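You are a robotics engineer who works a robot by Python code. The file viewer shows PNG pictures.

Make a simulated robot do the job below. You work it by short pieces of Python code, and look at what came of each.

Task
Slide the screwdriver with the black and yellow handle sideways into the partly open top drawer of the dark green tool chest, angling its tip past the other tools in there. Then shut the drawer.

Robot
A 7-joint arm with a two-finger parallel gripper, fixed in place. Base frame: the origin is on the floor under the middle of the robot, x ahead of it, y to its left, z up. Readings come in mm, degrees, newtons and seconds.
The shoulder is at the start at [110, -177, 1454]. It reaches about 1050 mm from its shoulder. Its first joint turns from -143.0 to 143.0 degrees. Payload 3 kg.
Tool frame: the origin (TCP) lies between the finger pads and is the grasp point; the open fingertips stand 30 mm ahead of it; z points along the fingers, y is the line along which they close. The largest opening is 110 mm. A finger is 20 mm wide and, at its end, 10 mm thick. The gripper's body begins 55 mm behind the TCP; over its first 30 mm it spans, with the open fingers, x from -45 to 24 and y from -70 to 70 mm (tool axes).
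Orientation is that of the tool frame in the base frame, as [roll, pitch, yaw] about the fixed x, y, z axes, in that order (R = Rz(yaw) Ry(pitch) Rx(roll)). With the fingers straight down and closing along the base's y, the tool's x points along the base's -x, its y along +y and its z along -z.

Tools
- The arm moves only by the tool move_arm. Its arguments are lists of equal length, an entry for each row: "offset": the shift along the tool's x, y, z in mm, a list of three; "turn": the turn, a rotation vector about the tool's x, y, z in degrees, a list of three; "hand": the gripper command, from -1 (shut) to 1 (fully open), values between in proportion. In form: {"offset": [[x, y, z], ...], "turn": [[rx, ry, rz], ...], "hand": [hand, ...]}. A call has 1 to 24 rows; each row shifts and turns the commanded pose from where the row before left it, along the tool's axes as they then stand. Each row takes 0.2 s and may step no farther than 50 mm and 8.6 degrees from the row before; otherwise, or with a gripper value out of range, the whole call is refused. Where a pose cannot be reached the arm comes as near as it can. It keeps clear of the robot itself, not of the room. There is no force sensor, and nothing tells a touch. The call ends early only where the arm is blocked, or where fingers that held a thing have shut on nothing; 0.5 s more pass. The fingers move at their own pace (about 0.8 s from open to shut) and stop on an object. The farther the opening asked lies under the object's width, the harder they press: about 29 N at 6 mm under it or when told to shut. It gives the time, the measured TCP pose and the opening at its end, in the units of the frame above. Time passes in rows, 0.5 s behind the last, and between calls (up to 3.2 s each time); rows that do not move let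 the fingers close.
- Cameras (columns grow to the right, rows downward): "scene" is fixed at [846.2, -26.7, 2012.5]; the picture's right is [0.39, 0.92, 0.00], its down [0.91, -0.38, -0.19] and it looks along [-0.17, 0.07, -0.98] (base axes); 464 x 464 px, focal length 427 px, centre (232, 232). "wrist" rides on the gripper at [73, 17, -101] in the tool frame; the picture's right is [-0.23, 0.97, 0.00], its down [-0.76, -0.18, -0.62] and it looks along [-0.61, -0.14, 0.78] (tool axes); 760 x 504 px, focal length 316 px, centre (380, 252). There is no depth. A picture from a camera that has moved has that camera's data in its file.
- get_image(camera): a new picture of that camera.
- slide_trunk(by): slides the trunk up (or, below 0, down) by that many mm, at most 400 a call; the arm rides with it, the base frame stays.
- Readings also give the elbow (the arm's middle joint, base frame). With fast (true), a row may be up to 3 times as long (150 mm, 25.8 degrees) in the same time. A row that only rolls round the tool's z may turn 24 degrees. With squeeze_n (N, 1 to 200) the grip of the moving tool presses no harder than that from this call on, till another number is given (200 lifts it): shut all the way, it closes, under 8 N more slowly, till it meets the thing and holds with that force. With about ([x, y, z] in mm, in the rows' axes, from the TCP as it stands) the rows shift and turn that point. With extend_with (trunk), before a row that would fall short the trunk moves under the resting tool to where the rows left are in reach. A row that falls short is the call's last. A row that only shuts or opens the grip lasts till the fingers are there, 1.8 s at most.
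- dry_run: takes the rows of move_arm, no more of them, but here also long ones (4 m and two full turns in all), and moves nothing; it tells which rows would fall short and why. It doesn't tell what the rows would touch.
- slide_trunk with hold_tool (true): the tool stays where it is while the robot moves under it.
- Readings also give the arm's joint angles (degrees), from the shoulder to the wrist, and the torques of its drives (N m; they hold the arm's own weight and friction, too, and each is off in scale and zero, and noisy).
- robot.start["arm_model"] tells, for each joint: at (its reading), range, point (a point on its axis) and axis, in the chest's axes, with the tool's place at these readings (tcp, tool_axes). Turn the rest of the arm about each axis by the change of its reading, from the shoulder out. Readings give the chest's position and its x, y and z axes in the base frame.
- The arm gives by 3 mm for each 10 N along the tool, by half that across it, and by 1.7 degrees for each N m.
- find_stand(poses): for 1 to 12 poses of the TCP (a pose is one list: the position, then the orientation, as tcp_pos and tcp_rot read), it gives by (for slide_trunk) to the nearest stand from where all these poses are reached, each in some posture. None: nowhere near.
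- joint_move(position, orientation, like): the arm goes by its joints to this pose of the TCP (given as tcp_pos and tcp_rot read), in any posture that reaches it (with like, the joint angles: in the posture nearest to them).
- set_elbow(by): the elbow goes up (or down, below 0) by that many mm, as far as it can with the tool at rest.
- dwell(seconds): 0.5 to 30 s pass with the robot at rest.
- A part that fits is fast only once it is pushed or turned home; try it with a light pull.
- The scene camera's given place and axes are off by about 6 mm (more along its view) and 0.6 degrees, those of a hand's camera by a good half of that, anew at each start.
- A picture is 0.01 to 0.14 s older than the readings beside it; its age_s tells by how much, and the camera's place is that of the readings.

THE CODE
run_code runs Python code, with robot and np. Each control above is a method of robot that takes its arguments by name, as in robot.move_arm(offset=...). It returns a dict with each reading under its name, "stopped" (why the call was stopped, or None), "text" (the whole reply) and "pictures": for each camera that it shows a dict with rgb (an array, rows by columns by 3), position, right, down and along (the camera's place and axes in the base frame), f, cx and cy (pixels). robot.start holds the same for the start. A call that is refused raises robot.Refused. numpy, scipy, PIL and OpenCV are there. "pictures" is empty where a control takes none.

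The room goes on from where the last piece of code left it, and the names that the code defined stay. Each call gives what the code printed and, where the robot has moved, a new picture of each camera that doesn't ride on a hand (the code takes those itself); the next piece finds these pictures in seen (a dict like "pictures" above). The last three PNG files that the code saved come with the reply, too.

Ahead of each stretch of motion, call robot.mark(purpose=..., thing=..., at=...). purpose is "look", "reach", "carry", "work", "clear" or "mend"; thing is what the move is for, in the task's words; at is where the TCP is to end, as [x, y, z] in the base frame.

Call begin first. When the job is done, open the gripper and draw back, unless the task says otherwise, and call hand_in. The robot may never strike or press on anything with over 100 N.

Request:
begin()

```text
The code runs in /workdir/runs/start0.
time_s: 0.0
tcp_pos: [370.8, 407.6, 1133.1]
tcp_rot: [-179.9, 0.0, -180.0]
grip_width: 109.9
joint angles: [-107.4, 32.4, 27.4, 4.5, -6.3, -37.4, 50.5]
joint torques: [-1.04, 16.67, -1.81, 4.16, 0.08, 0.02, -0.2]
elbow: [230.9, 237.3, 1348.3]
trunk travel left (down, up): [-761.0, 129.0]
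chest position: [1.0, 1.7, 1368.0]
chest axes: [[1.0, 0.0, -0.0007], [0.0, 1.0, -0.0008], [0.0007, 0.0008, 1.0]]
at 0 s; pictures: scene
```

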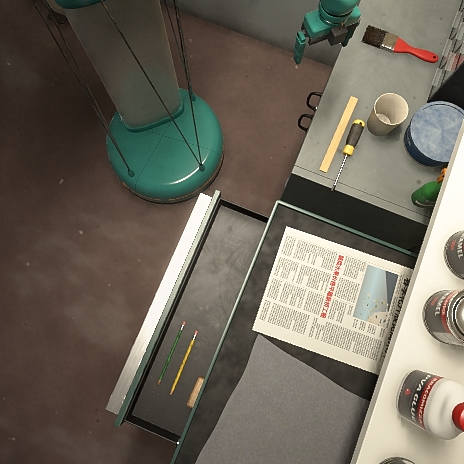

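```python
from PIL import Image
import json
print(robot.start.keys())
print(robot.start['arm_model'])
print(robot.start['text'])
s=robot.get_image(camera='scene'); w=robot.get_image(camera='wrist')
print(s['text']); print(w['text'])
S=s['pictures']['scene']; W=w['pictures']['wrist']
print({k:v for k,v in S.items() if k!='rgb'});print({k:v for k,v in W.items() if k!='rgb'})
Image.fromarray(S['rgb']).resize((1392,1392),Image.BICUBIC).save('s.png')
Image.fromarray(W['rgb']).resize((1520,1008),Image.BICUBIC).save('w.png')
```

```text
dict_keys(['stopped', 'text', 'time_s', 'tcp_pos', 'tcp_rot', 'grip_width', 'joint angles', 'joint torques', 'elbow', 'trunk travel left (down, up)', 'chest position', 'chest axes', 'pictures', 'arm_model'])
{'at': [-107.44, 32.37, 27.36, 4.55, -6.27, -37.39, 50.54], 'range': [[-141.0, 141.0], [-24.0, 37.0], [-36.0, 36.0], [-17.0, 37.0], [-164.0, 164.0], [-39.0, 39.0], [-172.0, 172.0]], 'point': [[109.0, -178.3, 85.1], [81.0, -88.7, -82.7], [72.9, 36.7, -67.4], [230.5, 237.0, -18.1], [268.8, 283.6, 6.6], [368.7, 405.0, -39.8], [368.8, 405.1, -99.8]], 'axis': [[0.0007, 0.0008, -1.0], [2.8621, 0.899, 0.0027], [-0.0729, 0.2379, -1.9845], [3.1756, -2.3984, -0.4042], [0.588, 0.7147, 0.3787], [2.3167, -1.906, 0.0001], [0.0009, 0.001, -1.0]], 'slides': [False, False, False, False, False, False, False], 'tcp': [368.9, 405.2, -234.8], 'tool_axes': [[-1.0, -0.0002, -0.0009], [-0.0002, 1.0, 0.001], [0.0009, 0.001, -1.0]]}
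time_s: 0.0
tcp_pos: [370.8, 407.6, 1133.1]
tcp_rot: [-179.9, 0.0, -180.0]
grip_width: 109.9
joint angles: [-107.4, 32.4, 27.4, 4.5, -6.3, -37.4, 50.5]
joint torques: [-1.04, 16.67, -1.81, 4.16, 0.08, 0.02, -0.2]
elbow: [230.9, 237.3, 1348.3]
trunk travel left (down, up): [-761.0, 129.0]
chest position: [1.0, 1.7, 1368.0]
chest axes: [[1.0, 0.0, -0.0007], [0.0, 1.0, -0.0008], [0.0007, 0.0008, 1.0]]
taken
taken
{'position': array([ 846.2,  -26.7, 2012.5]), 'right': array([0.3852, 0.9228, 0.    ]), 'down': array([ 0.9061, -0.3782, -0.1895]), 'along': array([-0.1748,  0.073 , -0.9819]), 'f': 426.8, 'cx': 232.0, 'cy': 232.0, 'age_s': 0.031}
{'position': array([ 297.4,  422.9, 1233.1]), 'right': array([ 2.269e-01,  9.739e-01, -4.000e-04]), 'down': array([ 0.7622, -0.1774,  0.6226]), 'along': array([ 0.6063, -0.1415, -0.7825]), 'f': 315.7, 'cx': 380.0, 'cy': 252.0, 'age_s': 0.032}
at 0 s; pictures: s.png, w.png
```

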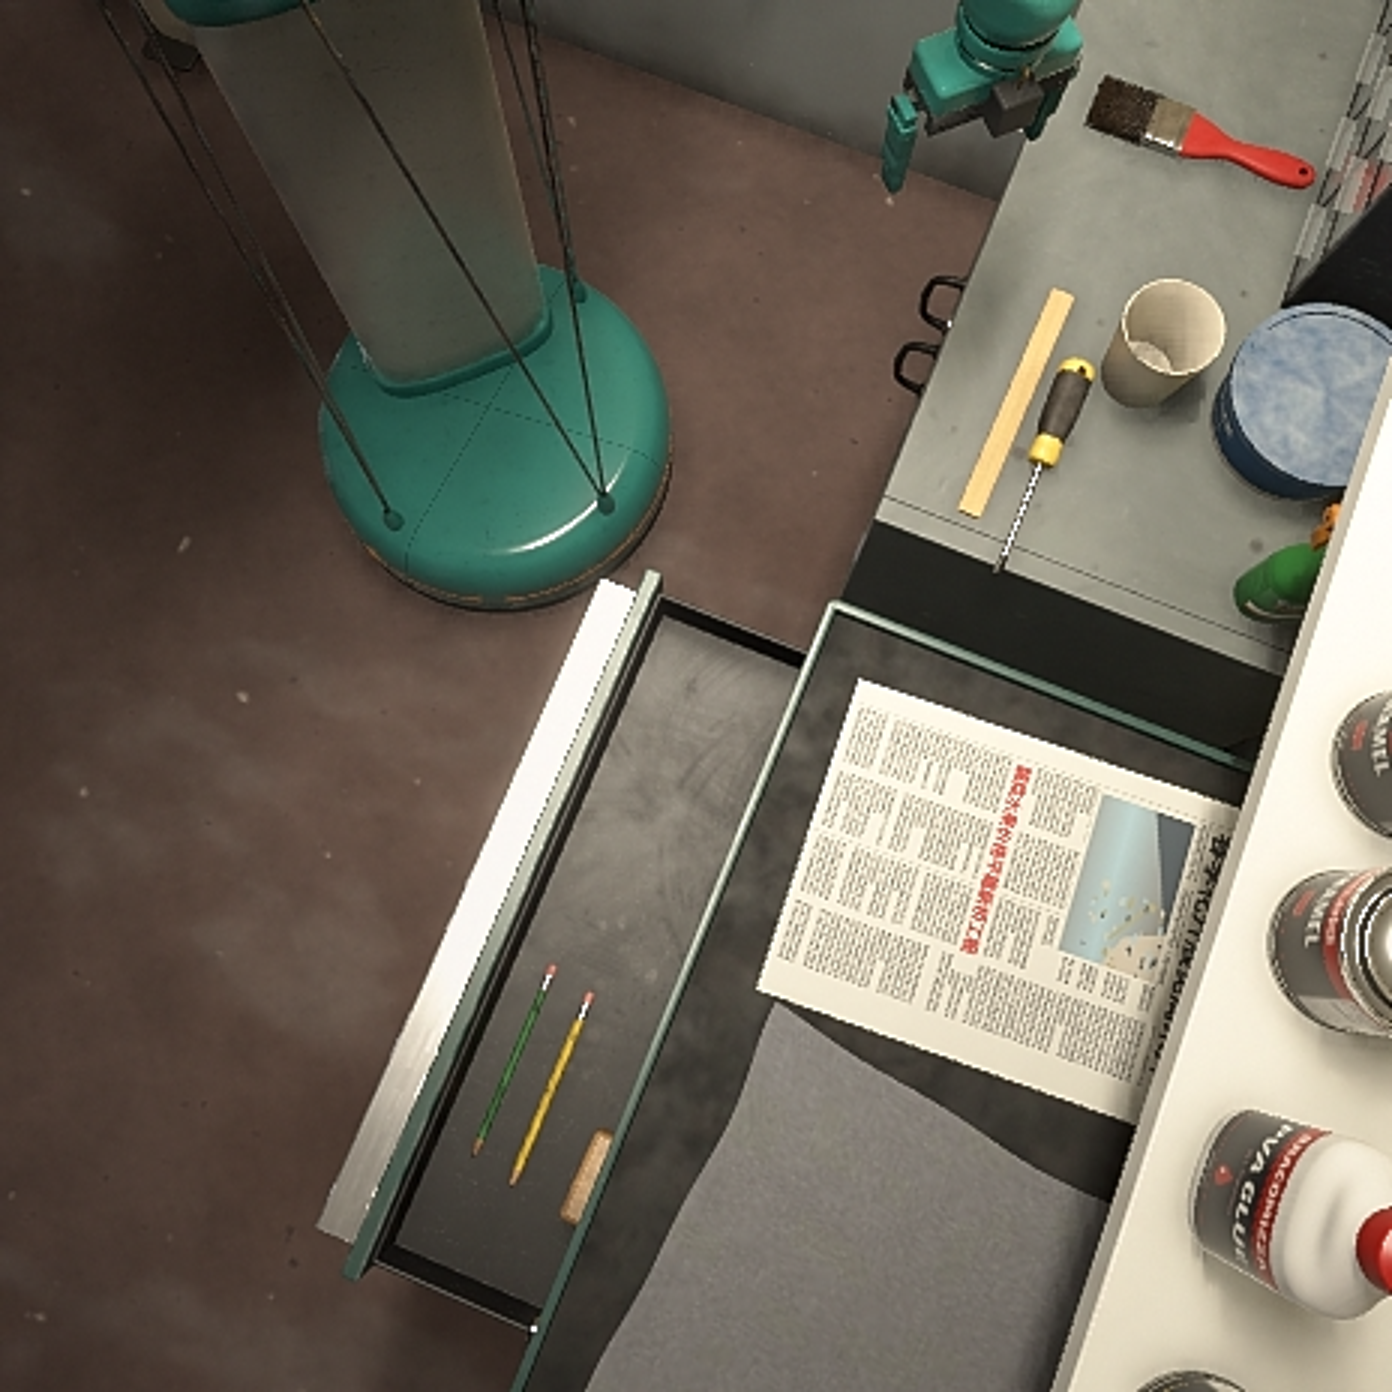

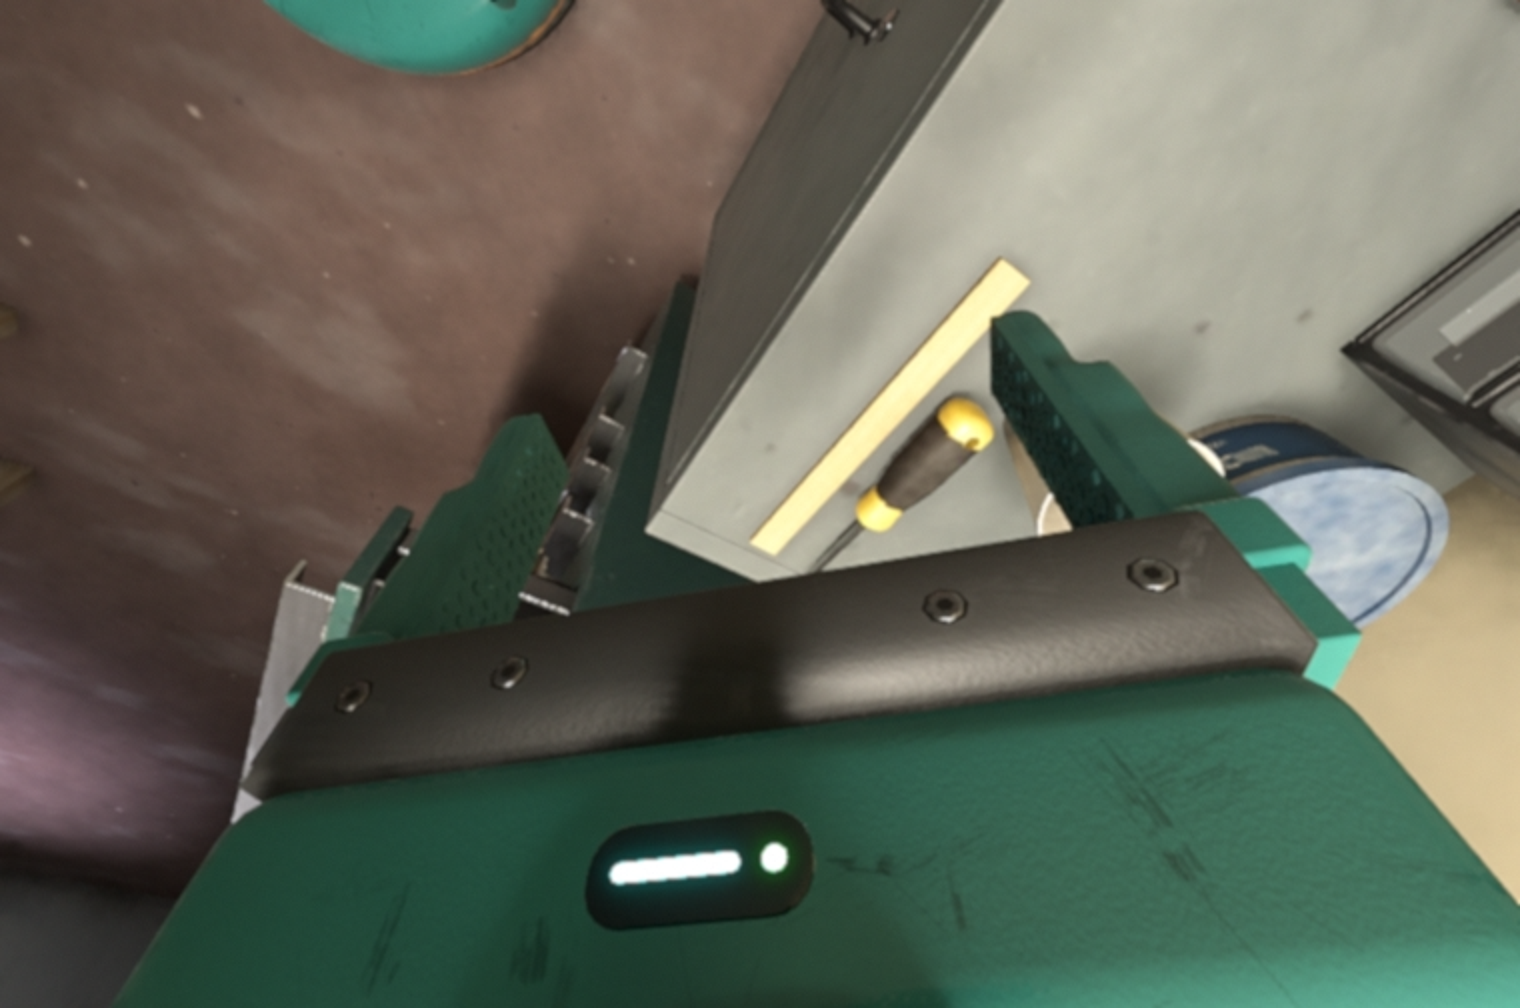

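```python
from scipy.spatial.transform import Rotation as Rot
def ray(C,u,v):
    d=C['along']+C['right']*(u-C['cx'])/C['f']+C['down']*(v-C['cy'])/C['f']
    return np.array(C['position'],float),d/np.linalg.norm(d)
def tri(*rs):
    A=np.zeros((3,3));b=np.zeros(3)
    for p,d in rs:
        M=np.eye(3)-np.outer(d,d);A+=M;b+=M@p
    x=np.linalg.solve(A,b)
    return x.round(1),[round(float(np.linalg.norm(np.cross(x-p,d))),1) for p,d in rs]
def atz(C,u,v,z):
    p,d=ray(C,u,v);return (p+d*(z-p[2])/d[2]).round(1)
def proj(C,X):
    d=np.array(X,float)-C['position'];z=d@C['along']
    return np.array([C['cx']+C['f']*(d@C['right'])/z,C['cy']+C['f']*(d@C['down'])/z])
def crop(C,u0,v0,u1,v1,k,name,gam=1):
    a=(255*(C['rgb'][v0:v1,u0:u1]/255.)**gam).astype(np.uint8)
    Image.fromarray(a).resize(((u1-u0)*k,(v1-v0)*k),Image.BICUBIC).save(name)
for n,a,b in [('st1',(1053,288),(1002,257)),('st2',(1075,293),(1030,282)),('st3',(981,516),(775,556)),('st4',(959,511),(750,543)),('bench',(876,520),(646,529)),('cap',(1077,371),(965,424)),('collar',(1045,450),(877,511)),('hole',(1083,372),(973,443)),('drfront',(654,573),(349,585)),('handle',(602,580),(286,583))]:
    print(n,tri(ray(S,a[0]/3,a[1]/3),ray(W,b[0]/2,b[1]/2)))
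crop(S,290,80,420,210,9,'a.png')
crop(S,170,170,300,300,9,'b.png',0.7)
crop(W,110,150,350,350,5,'c.png',0.7)
```

```text
st1 (array([420.6, 515. , 910.7]), [2.5, 2.5])
st2 (array([434.8, 528.2, 915.7]), [1.5, 1.5])
st3 (array([596.8, 360.6, 906.3]), [3.4, 3.4])
st4 (array([584.1, 345.4, 902.5]), [3.5, 3.5])
bench (array([561.4, 274.7, 894.1]), [3.9, 3.9])
cap (array([507.5, 492.8, 922. ]), [1.3, 1.3])
collar (array([564. , 435.9, 916.7]), [2.2, 2.2])
hole (array([513.7, 493.5, 932.3]), [2.3, 2.3])
drfront (array([539.9,  66. , 922.9]), [5.2, 5.2])
handle (array([528.7,  21.7, 921.5]), [6.1, 6.1])
at 0 s; pictures: a.png, b.png, c.png
```

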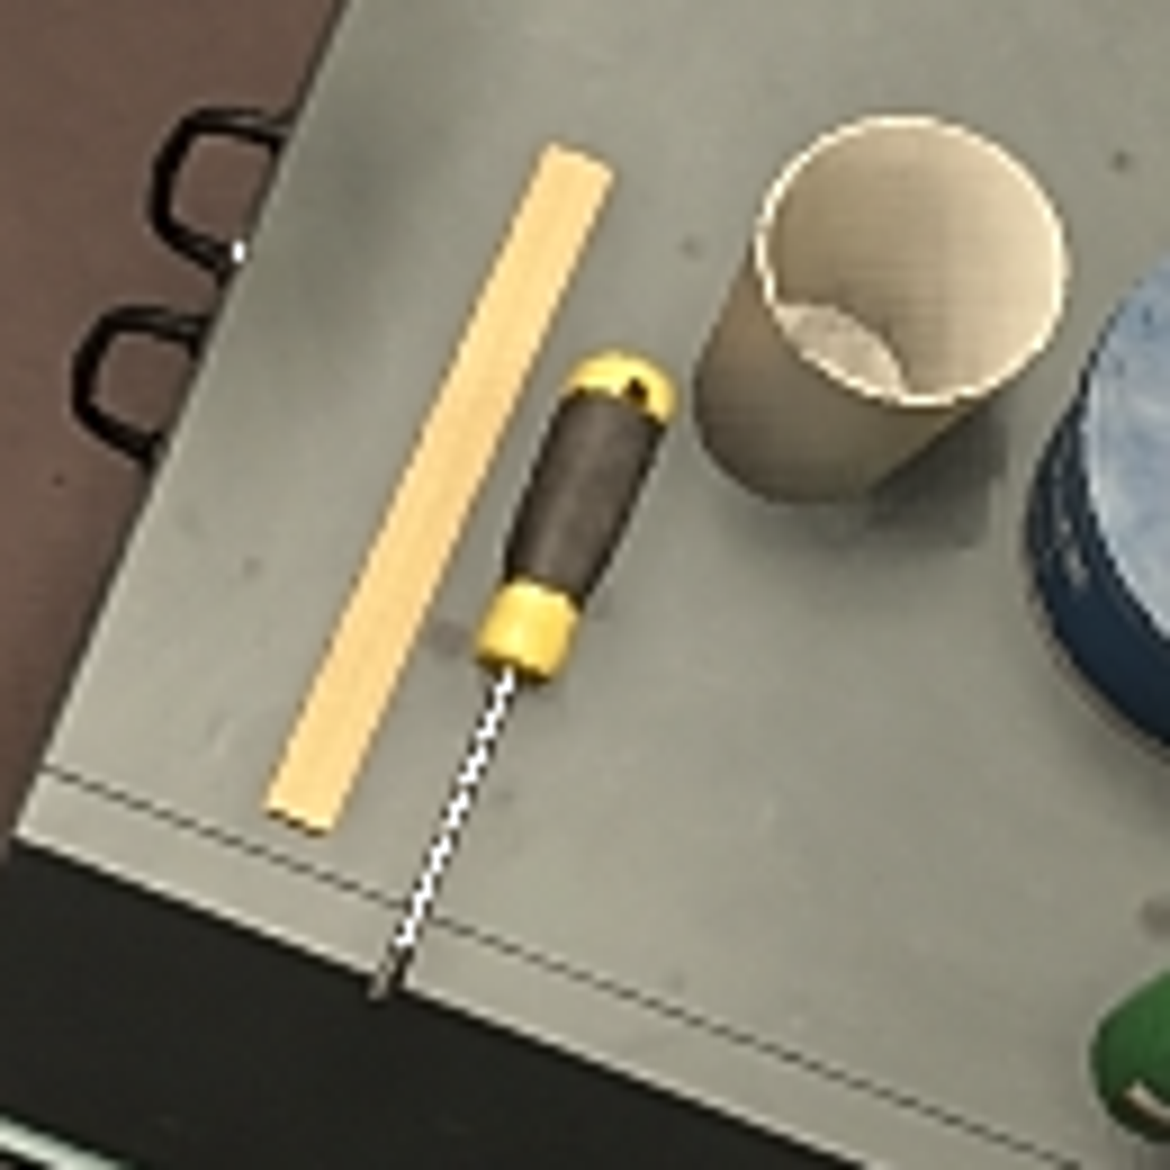

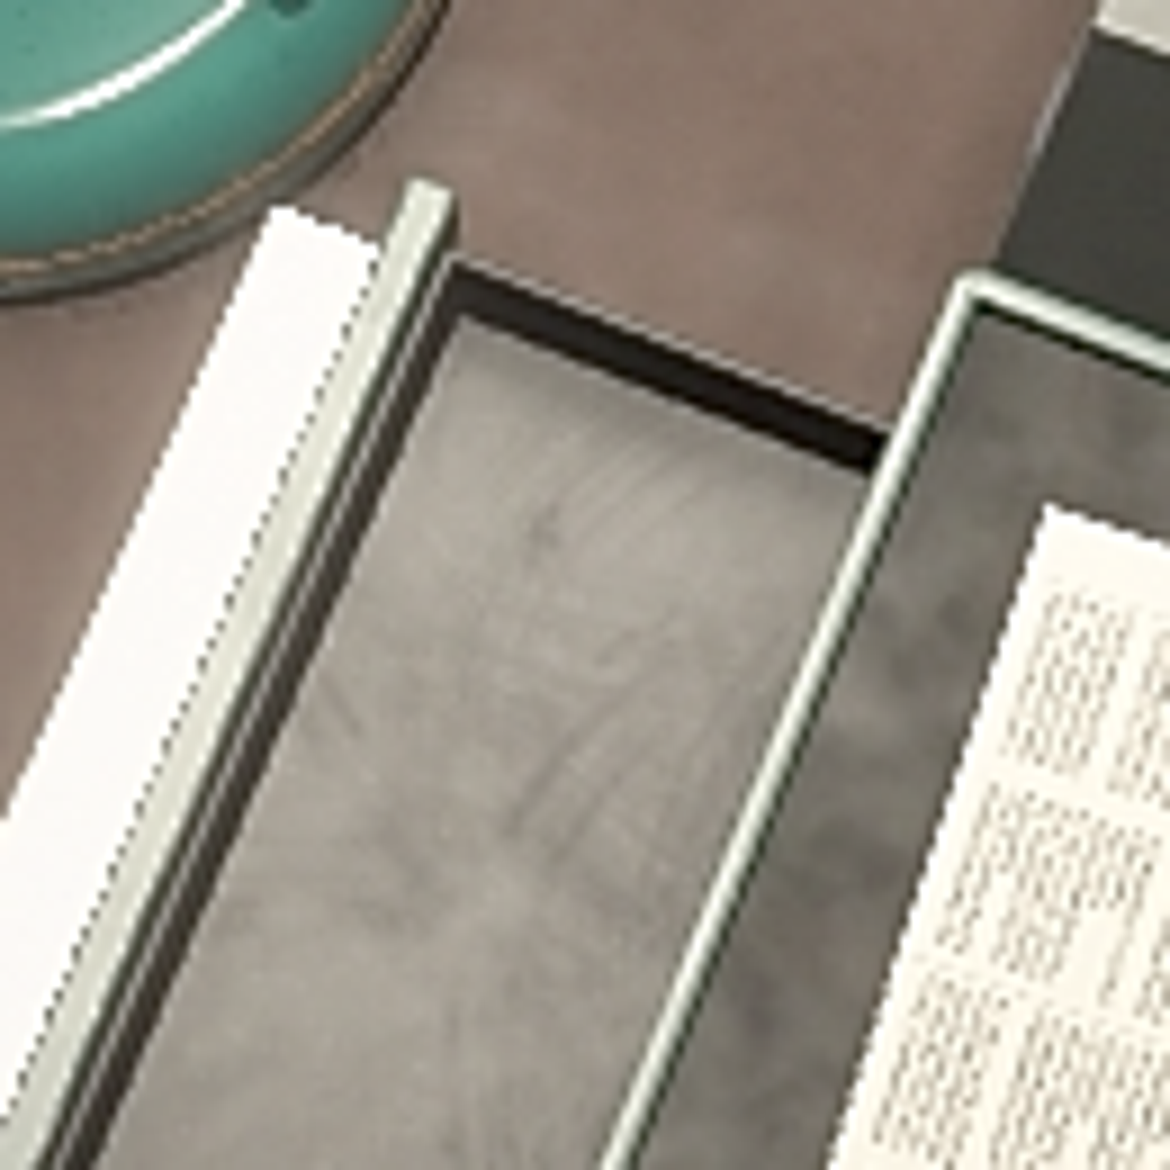

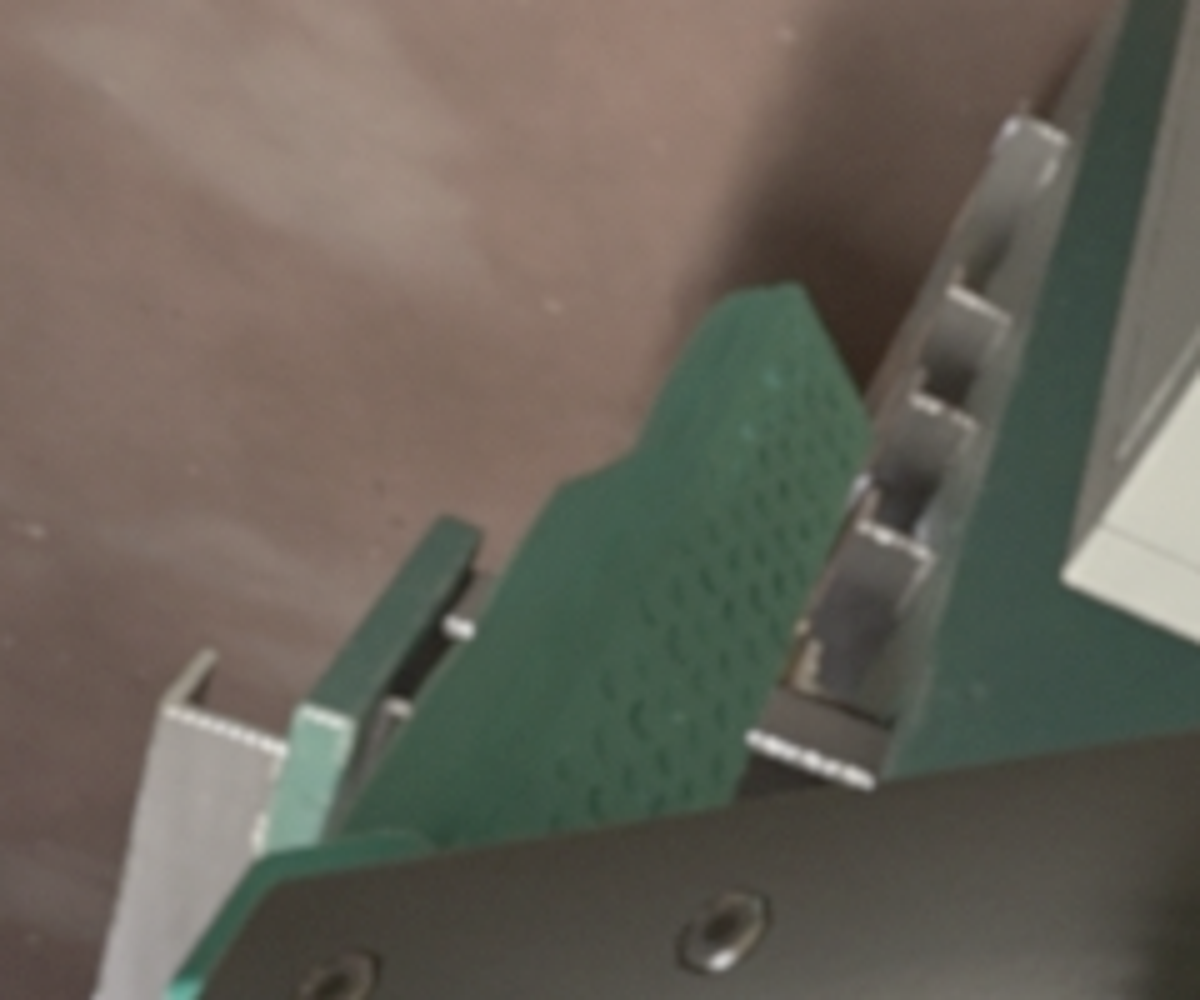

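```python
def s3(u,v,z): return atz(S,u/3,v/3,z)
print('front top',s3(654,573,920),s3(351,1276,920))
print('handle',s3(602,580,920),s3(317,1226,920))
print('side top',s3(661,597,905),s3(805,655,905),s3(375,1262,905),s3(535,1329,905))
for z in (850,860,870): print('floor',z,s3(664,615,z),s3(801,668,z),s3(392,1245,z))
for z in (950,970,990): print('chest top',z,s3(833,603,z),s3(515,1390,z),s3(1248,768,z))
print('pencils',s3(552,966,865),s3(475,1157,865),s3(590,993,865),s3(512,1187,865))
print('cork',s3(603,1133,875),s3(570,1221,875))
def a9(u,v,z): return atz(S,290+u/9,80+v/9,z)
print('sd butt',a9(630,352,917),'collar end',a9(512,672,917),'tip',a9(378,997,913))
print('cup base',a9(800,400,900),a9(695,390,900),'top',a9(912,260,1010),a9(757,250,1010))
print('bench edge',s3(876,520,900),s3(1085,0,900),s3(1280,680,900))
crop(S,90,300,250,464,8,'a.png',0.7)
crop(W,350,100,650,320,5,'b.png',1)
```

```text
front top [535.   62.9 920. ] [ 981.1 -381.7  920. ]
handle [523.3  18.1 920. ] [ 935.1 -394.2  920. ]
side top [553.8  61.5 905. ] [652.1 159.1 905. ] [ 980.4 -365.   905. ] [1077.6 -263.5  905. ]
floor 850 [556.4  61.8 850. ] [652.4 159.9 850. ] [ 979.9 -363.8  850. ]
floor 860 [558.9  61.1 860. ] [654.  158.3 860. ] [ 978.7 -360.9  860. ]
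floor 870 [561.4  60.3 870. ] [655.7 156.7 870. ] [ 977.6 -358.   870. ]
chest top 950 [627.4 191.9 950. ] [1102.7 -283.8  950. ] [891.4 454.5 950. ]
chest top 970 [631.5 187.8 970. ] [1097.9 -279.   970. ] [890.5 445.5 970. ]
chest top 990 [635.6 183.7 990. ] [1093.1 -274.1  990. ] [889.7 436.4 990. ]
pencils [ 815.8 -150.8  865. ] [ 939.  -269.8  865. ] [ 850.1 -128.6  865. ] [ 973.8 -249.4  865. ]
cork [ 961.9 -160.5  875. ] [1016.7 -212.3  875. ]
sd butt [494.7 502.1 917. ] collar end [574.2 424.1 917. ] tip [649.9 345.  913. ]
cup base [524. 552. 900.] [508.4 523.4 900. ] top [ 530.1  542.6 1010. ] [ 510.6  503.7 1010. ]
bench edge [560.8 269.8 900. ] [149.6 680.8 900. ] [834.4 539.6 900. ]
at 0 s; pictures: a.png, b.png
```

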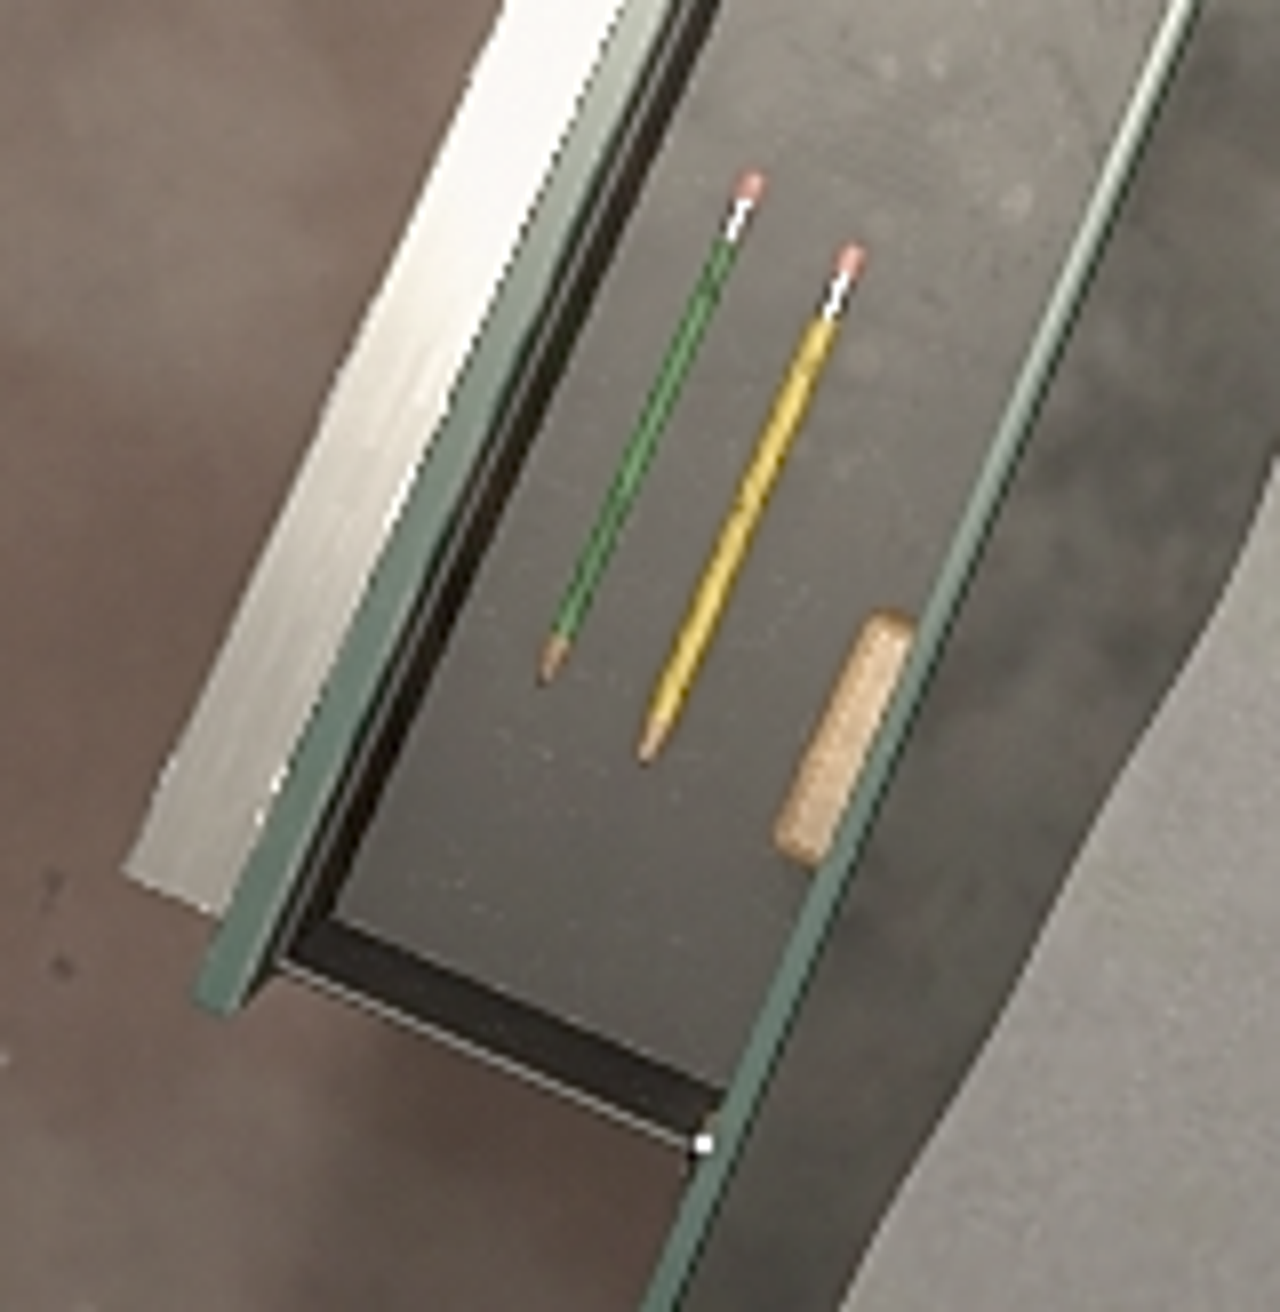

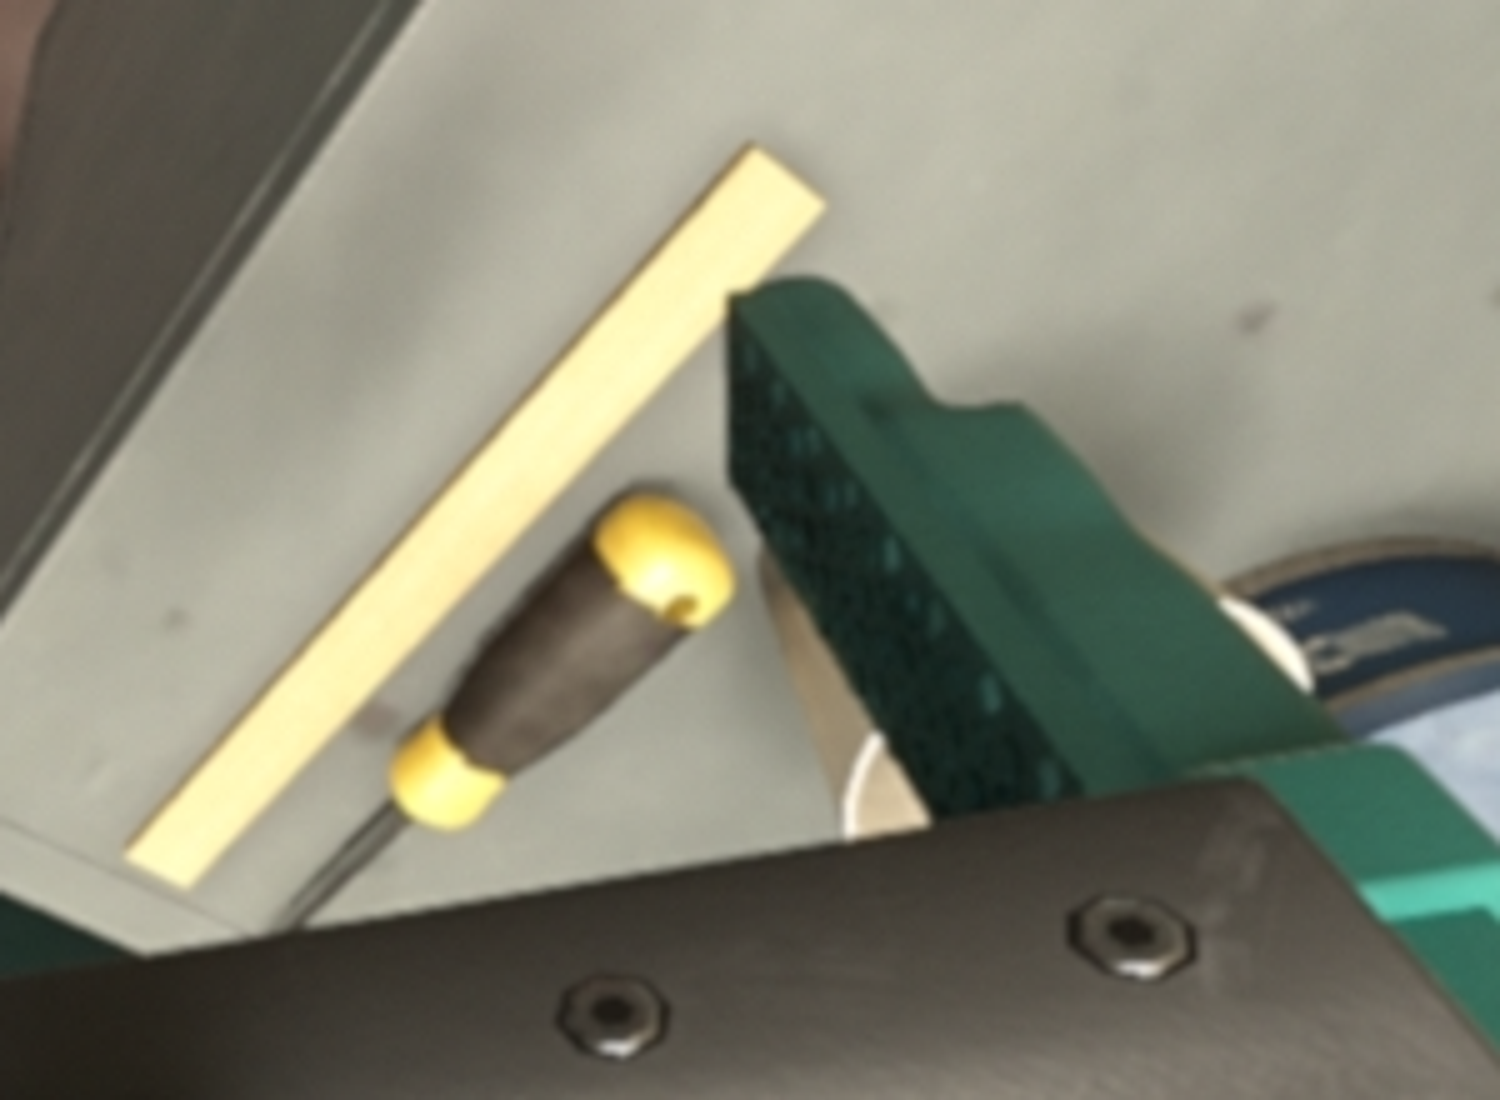

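```python
from scipy.spatial.transform import Slerp
q=np.sqrt(.5)
Tv=np.array([q,-q,0]);Nv=np.array([q,q,0]);Zv=np.array([0,0,1.])
def P(T,N,z): return T*Tv+N*Nv+z*Zv
def TN(p): p=np.array(p,float);return np.array([p@Tv,p@Nv,p[2]]).round(1)
def RM(rpy): return Rot.from_euler('xyz',rpy,degrees=True).as_matrix()
def RPY(R): return Rot.from_matrix(R).as_euler('xyz',degrees=True)
def RV(ax,deg): return Rot.from_rotvec(np.array(ax,float)*np.radians(deg)).as_matrix()
Rg=np.column_stack([-Tv,Nv,-Zv])
def rows(p0,R0,poses,hands):
    off=[];tr=[]
    for p,R in poses:
        off.append((R0.T@(p-p0)).round(3).tolist());tr.append(np.degrees(Rot.from_matrix(R0.T@R).as_rotvec()).round(3).tolist());p0,R0=p,R
    if np.isscalar(hands): hands=[hands]*len(off)
    return dict(offset=off,turn=tr,hand=[float(h) for h in hands])
def ease(n):
    s=np.arange(1,n+1)/n
    return 0.35*s+0.65*(3*s**2-2*s**3)
def slerp(R0,R1,s): return R0@Rot.from_rotvec(Rot.from_matrix(R0.T@R1).as_rotvec()*s).as_matrix()
def line(p0,R0,p1,R1,n): return [(p0+(p1-p0)*s,slerp(R0,R1,s)) for s in ease(n)]
def H(w): return w/55-1
def pose(p,R): return [float(x) for x in list(p)+list(RPY(R))]
cur=robot.start
p0=np.array(cur['tcp_pos']);R0=RM(cur['tcp_rot'])
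plan=[(P(52,705,1040),Rg),(P(52,705,937),Rg),(P(60,700,1050),Rg),(P(400,485,1040),Rg),(P(460,485,890),Rg),(P(460,485,1000),Rg),(P(620,340,1000),Rg),(P(640,340,925),Rg),(P(640,530,925),Rg)]
print(robot.find_stand(poses=[pose(*x) for x in plan])['text'])
print(robot.dry_run(**rows(p0,R0,plan,0))['text'])
```

```text
by: None
would fall short: row 1, 2, 3, 4, 5, 7, 9 (row 1: the arm can't take that pose from this posture; short by 98.0 mm and 22.0 degrees; no clear posture reaches the last pose from here; it does with the tool turned by [11.0, -11.0, 0.0] degrees about the base axes; with extend_with the robot looks for a place from which the rows are in reach)
at 0 s; pictures: scene
```

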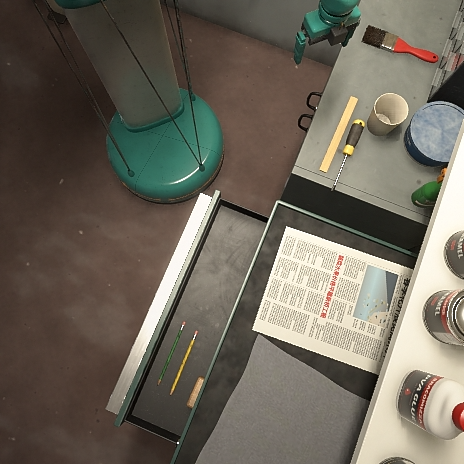

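```python
for x in plan: print(TN(x[0]),robot.find_stand(poses=[pose(*x)])['text'])
AM=robot.start['arm_model']
at=np.array(AM['at']);rng=np.array(AM['range']);pts=np.array(AM['point']);axs=np.array(AM['axis'])
print(np.linalg.norm(axs,axis=1))
CH=np.array(robot.start['chest position'])
def fk(qj,dz=0,all=False):
    R=np.eye(3);t=np.zeros(3);J=[]
    for i in range(7):
        J.append(R@pts[i]+t+CH+[0,0,dz])
        Ri=Rot.from_rotvec(axs[i]*np.radians(qj[i]-at[i])).as_matrix()
        t=t+R@(pts[i]-Ri@pts[i]);R=R@Ri
    p=R@np.array(AM['tcp'])+t+CH+[0,0,dz];Rt=R@np.array(AM['tool_axes']).T
    return (p,Rt,np.array(J)) if all else (p,Rt)
from scipy.optimize import least_squares
mid=rng.mean(1);hw=(rng[:,1]-rng[:,0])/2
def ik(p,R,q0,dz=0,w=0.3):
    def f(qj):
        a,B=fk(qj,dz)
        return np.r_[a-p,300*Rot.from_matrix(R.T@B).as_rotvec(),w*((qj-mid)/hw)**4]
    r=least_squares(f,np.clip(q0,rng[:,0]+.01,rng[:,1]-.01),bounds=(rng[:,0],rng[:,1]),max_nfev=80)
    return r.x,np.linalg.norm(r.fun[:6])
for dz in (0,-100,-200,-300):
    for tilt in (0,15,30):
        qj,e=ik(P(52,705,937),RV(Tv,tilt)@Rg,at,dz)
        print(dz,tilt,qj.round(1),round(e,1),fk(qj,dz,True)[2][3].round())
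print((RV(Tv,15)@Rg)[:,2])
```

```text
[  52.  705. 1040.] by: None
[ 52. 705. 937.] by: None
[  60.  700. 1050.] by: None
[ 400.  485. 1040.] by: 100.0
[460. 485. 890.] by: -100.0
[ 460.  485. 1000.] by: 0.0
[ 620.  340. 1000.] by: 100.0
[640. 340. 925.] by: 0.0
[640. 530. 925.] by: None
[1.00000056 2.99997078 2.00003777 4.00001694 0.99997689 2.99998915
 1.0000009 ]
0 0 [-64.2  23.9   4.1   8.1   2.5 -32.4 102.1] 74.5 [ 371.  211. 1196.]
0 15 [-65.1  23.4   3.8   8.1  -0.8 -28.4 103.2] 36.0 [ 362.  214. 1187.]
0 30 [-66.4  22.6   3.5   8.1  -5.3 -23.8 105.9] 2.2 [ 350.  217. 1171.]
-100 0 [-64.1  26.8   4.    8.1   1.4 -35.6 101.7] 61.0 [ 375.  219. 1153.]
-100 15 [-65.   26.5   3.8   8.1  -1.9 -31.9 102.3] 20.4 [ 367.  224. 1147.]
-100 30 [-84.5  26.9  17.6   5.1   2.4 -24.3  96. ] 0.0 [ 329.  232. 1163.]
-200 0 [-6.420e+01  2.980e+01  3.900e+00  8.100e+00  1.000e-01 -3.860e+01
  1.014e+02] 60.4 [ 375.  220. 1112.]
-200 15 [-65.   29.6   3.6   8.1  -3.2 -35.  101.5] 18.8 [ 367.  226. 1109.]
-200 30 [-88.2  29.8  20.    6.6  -1.2 -28.7  93. ] 0.0 [ 319.  232. 1113.]
-300 0 [-64.3  33.5   3.7   6.2  -1.6 -39.  101. ] 73.8 [ 367.  211. 1086.]
-300 15 [-65.   32.7   3.4   8.1  -4.7 -37.5 100.6] 30.7 [ 361.  219. 1069.]
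-300 30 [-82.   32.9  14.6   7.6  -7.8 -32.6  93.9] 0.0 [ 324.  231. 1068.]
[ 0.1830127   0.1830127  -0.96592583]
at 0 s; pictures: scene
```

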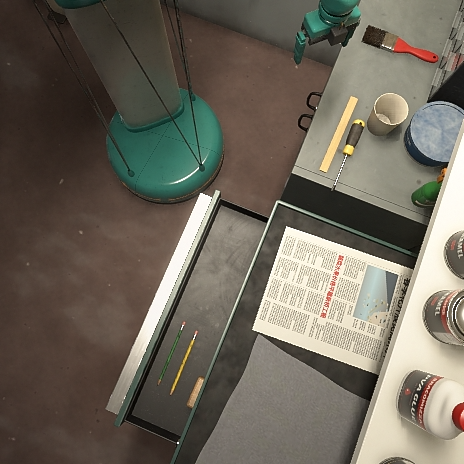

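```python
np.set_printoptions(suppress=True,linewidth=160)
def G(T,N,z,th,ph=0,ahead=23):
    R=RV(Tv,th)@RV(Nv,ph)@Rg
    return P(T,N,z)-ahead*R[:,2],R
print(TN(100*G(52,705,917,0,10)[1][:,2]))
for ph in (0,10,20):
  for th in (14,16,18,20,22,24):
    g=G(55,705,917,th,ph)
    es=[round(ik(*g,at,dz)[1],1) for dz in (-100,-130,-160,-190,-220)]
    print(ph,th,es,robot.find_stand(poses=[pose(*g)])['text'])
```

```text
[-17.4  -0.  -98.5]
0 14 [np.float64(17.7), np.float64(15.9), np.float64(15.3), np.float64(16.1), np.float64(18.0)] by: None
0 16 [np.float64(11.8), np.float64(9.9), np.float64(9.3), np.float64(9.9), np.float64(11.8)] by: -200.0
0 18 [np.float64(5.9), np.float64(4.0), np.float64(3.3), np.float64(3.9), np.float64(5.7)] by: -200.0
0 20 [np.float64(0.1), np.float64(0.0), np.float64(0.0), np.float64(0.0), np.float64(0.0)] by: -300.0
0 22 [np.float64(0.0), np.float64(0.0), np.float64(0.0), np.float64(0.0), np.float64(0.0)] by: -300.0
0 24 [np.float64(0.0), np.float64(0.0), np.float64(0.0), np.float64(0.0), np.float64(0.0)] by: -300.0
10 14 [np.float64(13.1), np.float64(11.2), np.float64(10.5), np.float64(11.1), np.float64(12.8)] by: -200.0
10 16 [np.float64(7.2), np.float64(5.2), np.float64(4.4), np.float64(4.9), np.float64(6.7)] by: -200.0
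10 18 [np.float64(1.4), np.float64(0.0), np.float64(0.0), np.float64(0.0), np.float64(0.6)] by: -300.0
10 20 [np.float64(0.0), np.float64(0.0), np.float64(0.0), np.float64(0.0), np.float64(0.0)] by: -300.0
10 22 [np.float64(0.0), np.float64(0.0), np.float64(0.0), np.float64(0.0), np.float64(0.0)] by: -300.0
10 24 [np.float64(0.0), np.float64(0.0), np.float64(0.0), np.float64(0.0), np.float64(0.0)] by: -200.0
20 14 [np.float64(13.2), np.float64(10.8), np.float64(9.7), np.float64(9.8), np.float64(11.2)] by: -200.0
20 16 [np.float64(7.6), np.float64(5.1), np.float64(3.9), np.float64(4.0), np.float64(5.3)] by: -300.0
20 18 [np.float64(2.0), np.float64(0.0), np.float64(0.0), np.float64(0.0), np.float64(0.0)] by: -300.0
20 20 [np.float64(0.0), np.float64(0.0), np.float64(0.0), np.float64(0.0), np.float64(0.0)] by: -300.0
20 22 [np.float64(0.0), np.float64(0.0), np.float64(0.0), np.float64(0.0), np.float64(0.0)] by: -300.0
20 24 [np.float64(0.0), np.float64(0.0), np.float64(0.0), np.float64(0.0), np.float64(0.0)] by: -200.0
at 0 s; pictures: scene
```

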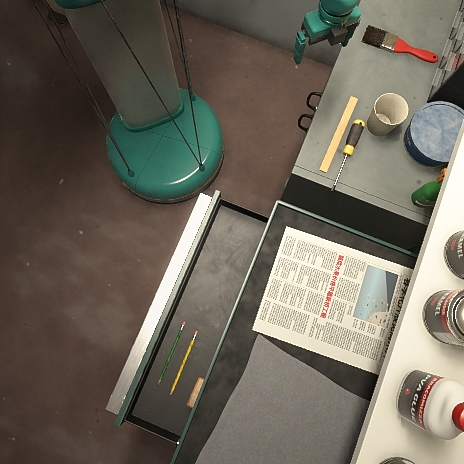

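```python
DZ=-150
g=G(55,705,917,21)
pre=(g[0]-75*g[1][:,2],g[1])
print(TN(pre[0]))
qj=at
for nm,x in [('pre',pre),('g',g),('lift',G(60,680,990,21)),('mid',G(200,520,1010,15)),('over',G(400,490,960,10,10)),('place',G(460,490,872,5)),('place0',G(460,490,872,0)),('up',G(460,490,980,10)),('front',G(620,340,915,45)),('push',G(640,540,915,45)),('front',G(620,340,915,70)),('push',G(640,540,915,70))]:
    qj,e=ik(*x,qj,DZ);print(nm,qj.round(1),round(e,1),TN(fk(qj,DZ,True)[2][3]))
A=(pre[0]-DZ*Zv,pre[1])
pl=line(p0,R0,*A,9)
rw=rows(p0,R0,pl,np.linspace(1,H(46),10)[1:])
print(np.linalg.norm(rw['turn'],axis=1))
print(robot.dry_run(**rw)['text'])
```

```text
[  55.   669.9 1008.5]
pre [-89.7  32.1  20.7   5.1  -5.2 -31.4  91.4] 0.0 [  60.   381.7 1201.2]
g [-71.2  29.8   7.9   4.4  -3.5 -28.8 100. ] 0.0 [  87.3  414.6 1162. ]
lift [-88.8  32.2  20.4   5.2  -5.2 -31.5  91.1] 0.0 [  64.   383.5 1202.6]
mid [-103.6   37.    36.     5.4  -20.3  -36.    68.4] 59.1 [ 113.7  329.3 1237. ]
over [-72.9  37.   36.    0.6  -7.1 -33.8  45. ] 27.0 [ 318.7  321.9 1237. ]
place [-53.2  35.4  24.9  -7.3  -9.8 -22.7  52.7] 0.0 [ 374.7  345.  1246.2]
place0 [-54.3  34.4  24.3  -5.5 -10.2 -25.7  53.9] 0.0 [ 362.6  356.6 1233.3]
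up [-73.3  37.   36.    2.7 -14.3 -33.9  42.8] 19.1 [ 316.1  322.7 1237. ]
front [-15.   37.   34.7 -17.   38.3 -14.3 -38.5] 3.2 [ 578.6   61.7 1240.7]
push [-25.7  32.3  23.3  -6.7  44.  -18.8   2. ] 0.0 [ 535.9  247.3 1202.5]
front [-12.1  31.   36.  -17.   63.8 -25.3 -65.4] 28.0 [ 593.6   50.8 1176.7]
push [-27.1  28.6  28.9 -12.5  90.5 -22.8 -49.4] 0.0 [ 547.9  215.3 1147.6]
[3.02646064 4.87829981 6.20234883 6.99623856 7.26070258 6.99623856 6.20234883 4.87829981 3.02646064]
every row is in reach
at 0 s; pictures: scene
```

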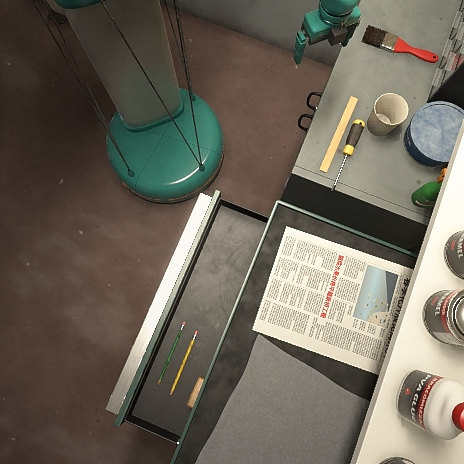

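```python
robot.mark(purpose='reach',thing='screwdriver with the black and yellow handle',at=g[0].round(1).tolist())
cur=robot.move_arm(**rw);print(cur['text'])
W1=robot.get_image(camera='wrist')['pictures']['wrist'];c1=cur
S1=robot.get_image(camera='scene')['pictures']['scene']
crop(W1,0,0,760,504,2,'w.png');crop(S1,0,0,464,464,3,'s.png')
```

```text
time_s: 2.4
tcp_pos: [512.7, 434.6, 1157.4]
tcp_rot: [158.8, -0.5, 134.9]
grip_width: 45.6
joint angles: [-96.1, 32.5, 25.2, 3.8, -5.4, -29.5, 89.1]
joint torques: [-0.98, 25.09, -1.66, -3.39, -0.2, 1.39, -0.15]
elbow: [296.6, 221.7, 1352.7]
joints allow a turn about the tool's z of: [80.0, -270.0]
trunk travel left (down, up): [-761.0, 129.0]
chest position: [1.2, 0.9, 1370.4]
chest axes: [[1.0, 0.0, -0.001], [0.0, 1.0, -0.0007], [0.001, 0.0007, 1.0]]
at 2 s; pictures: scene, w.png, s.png
```

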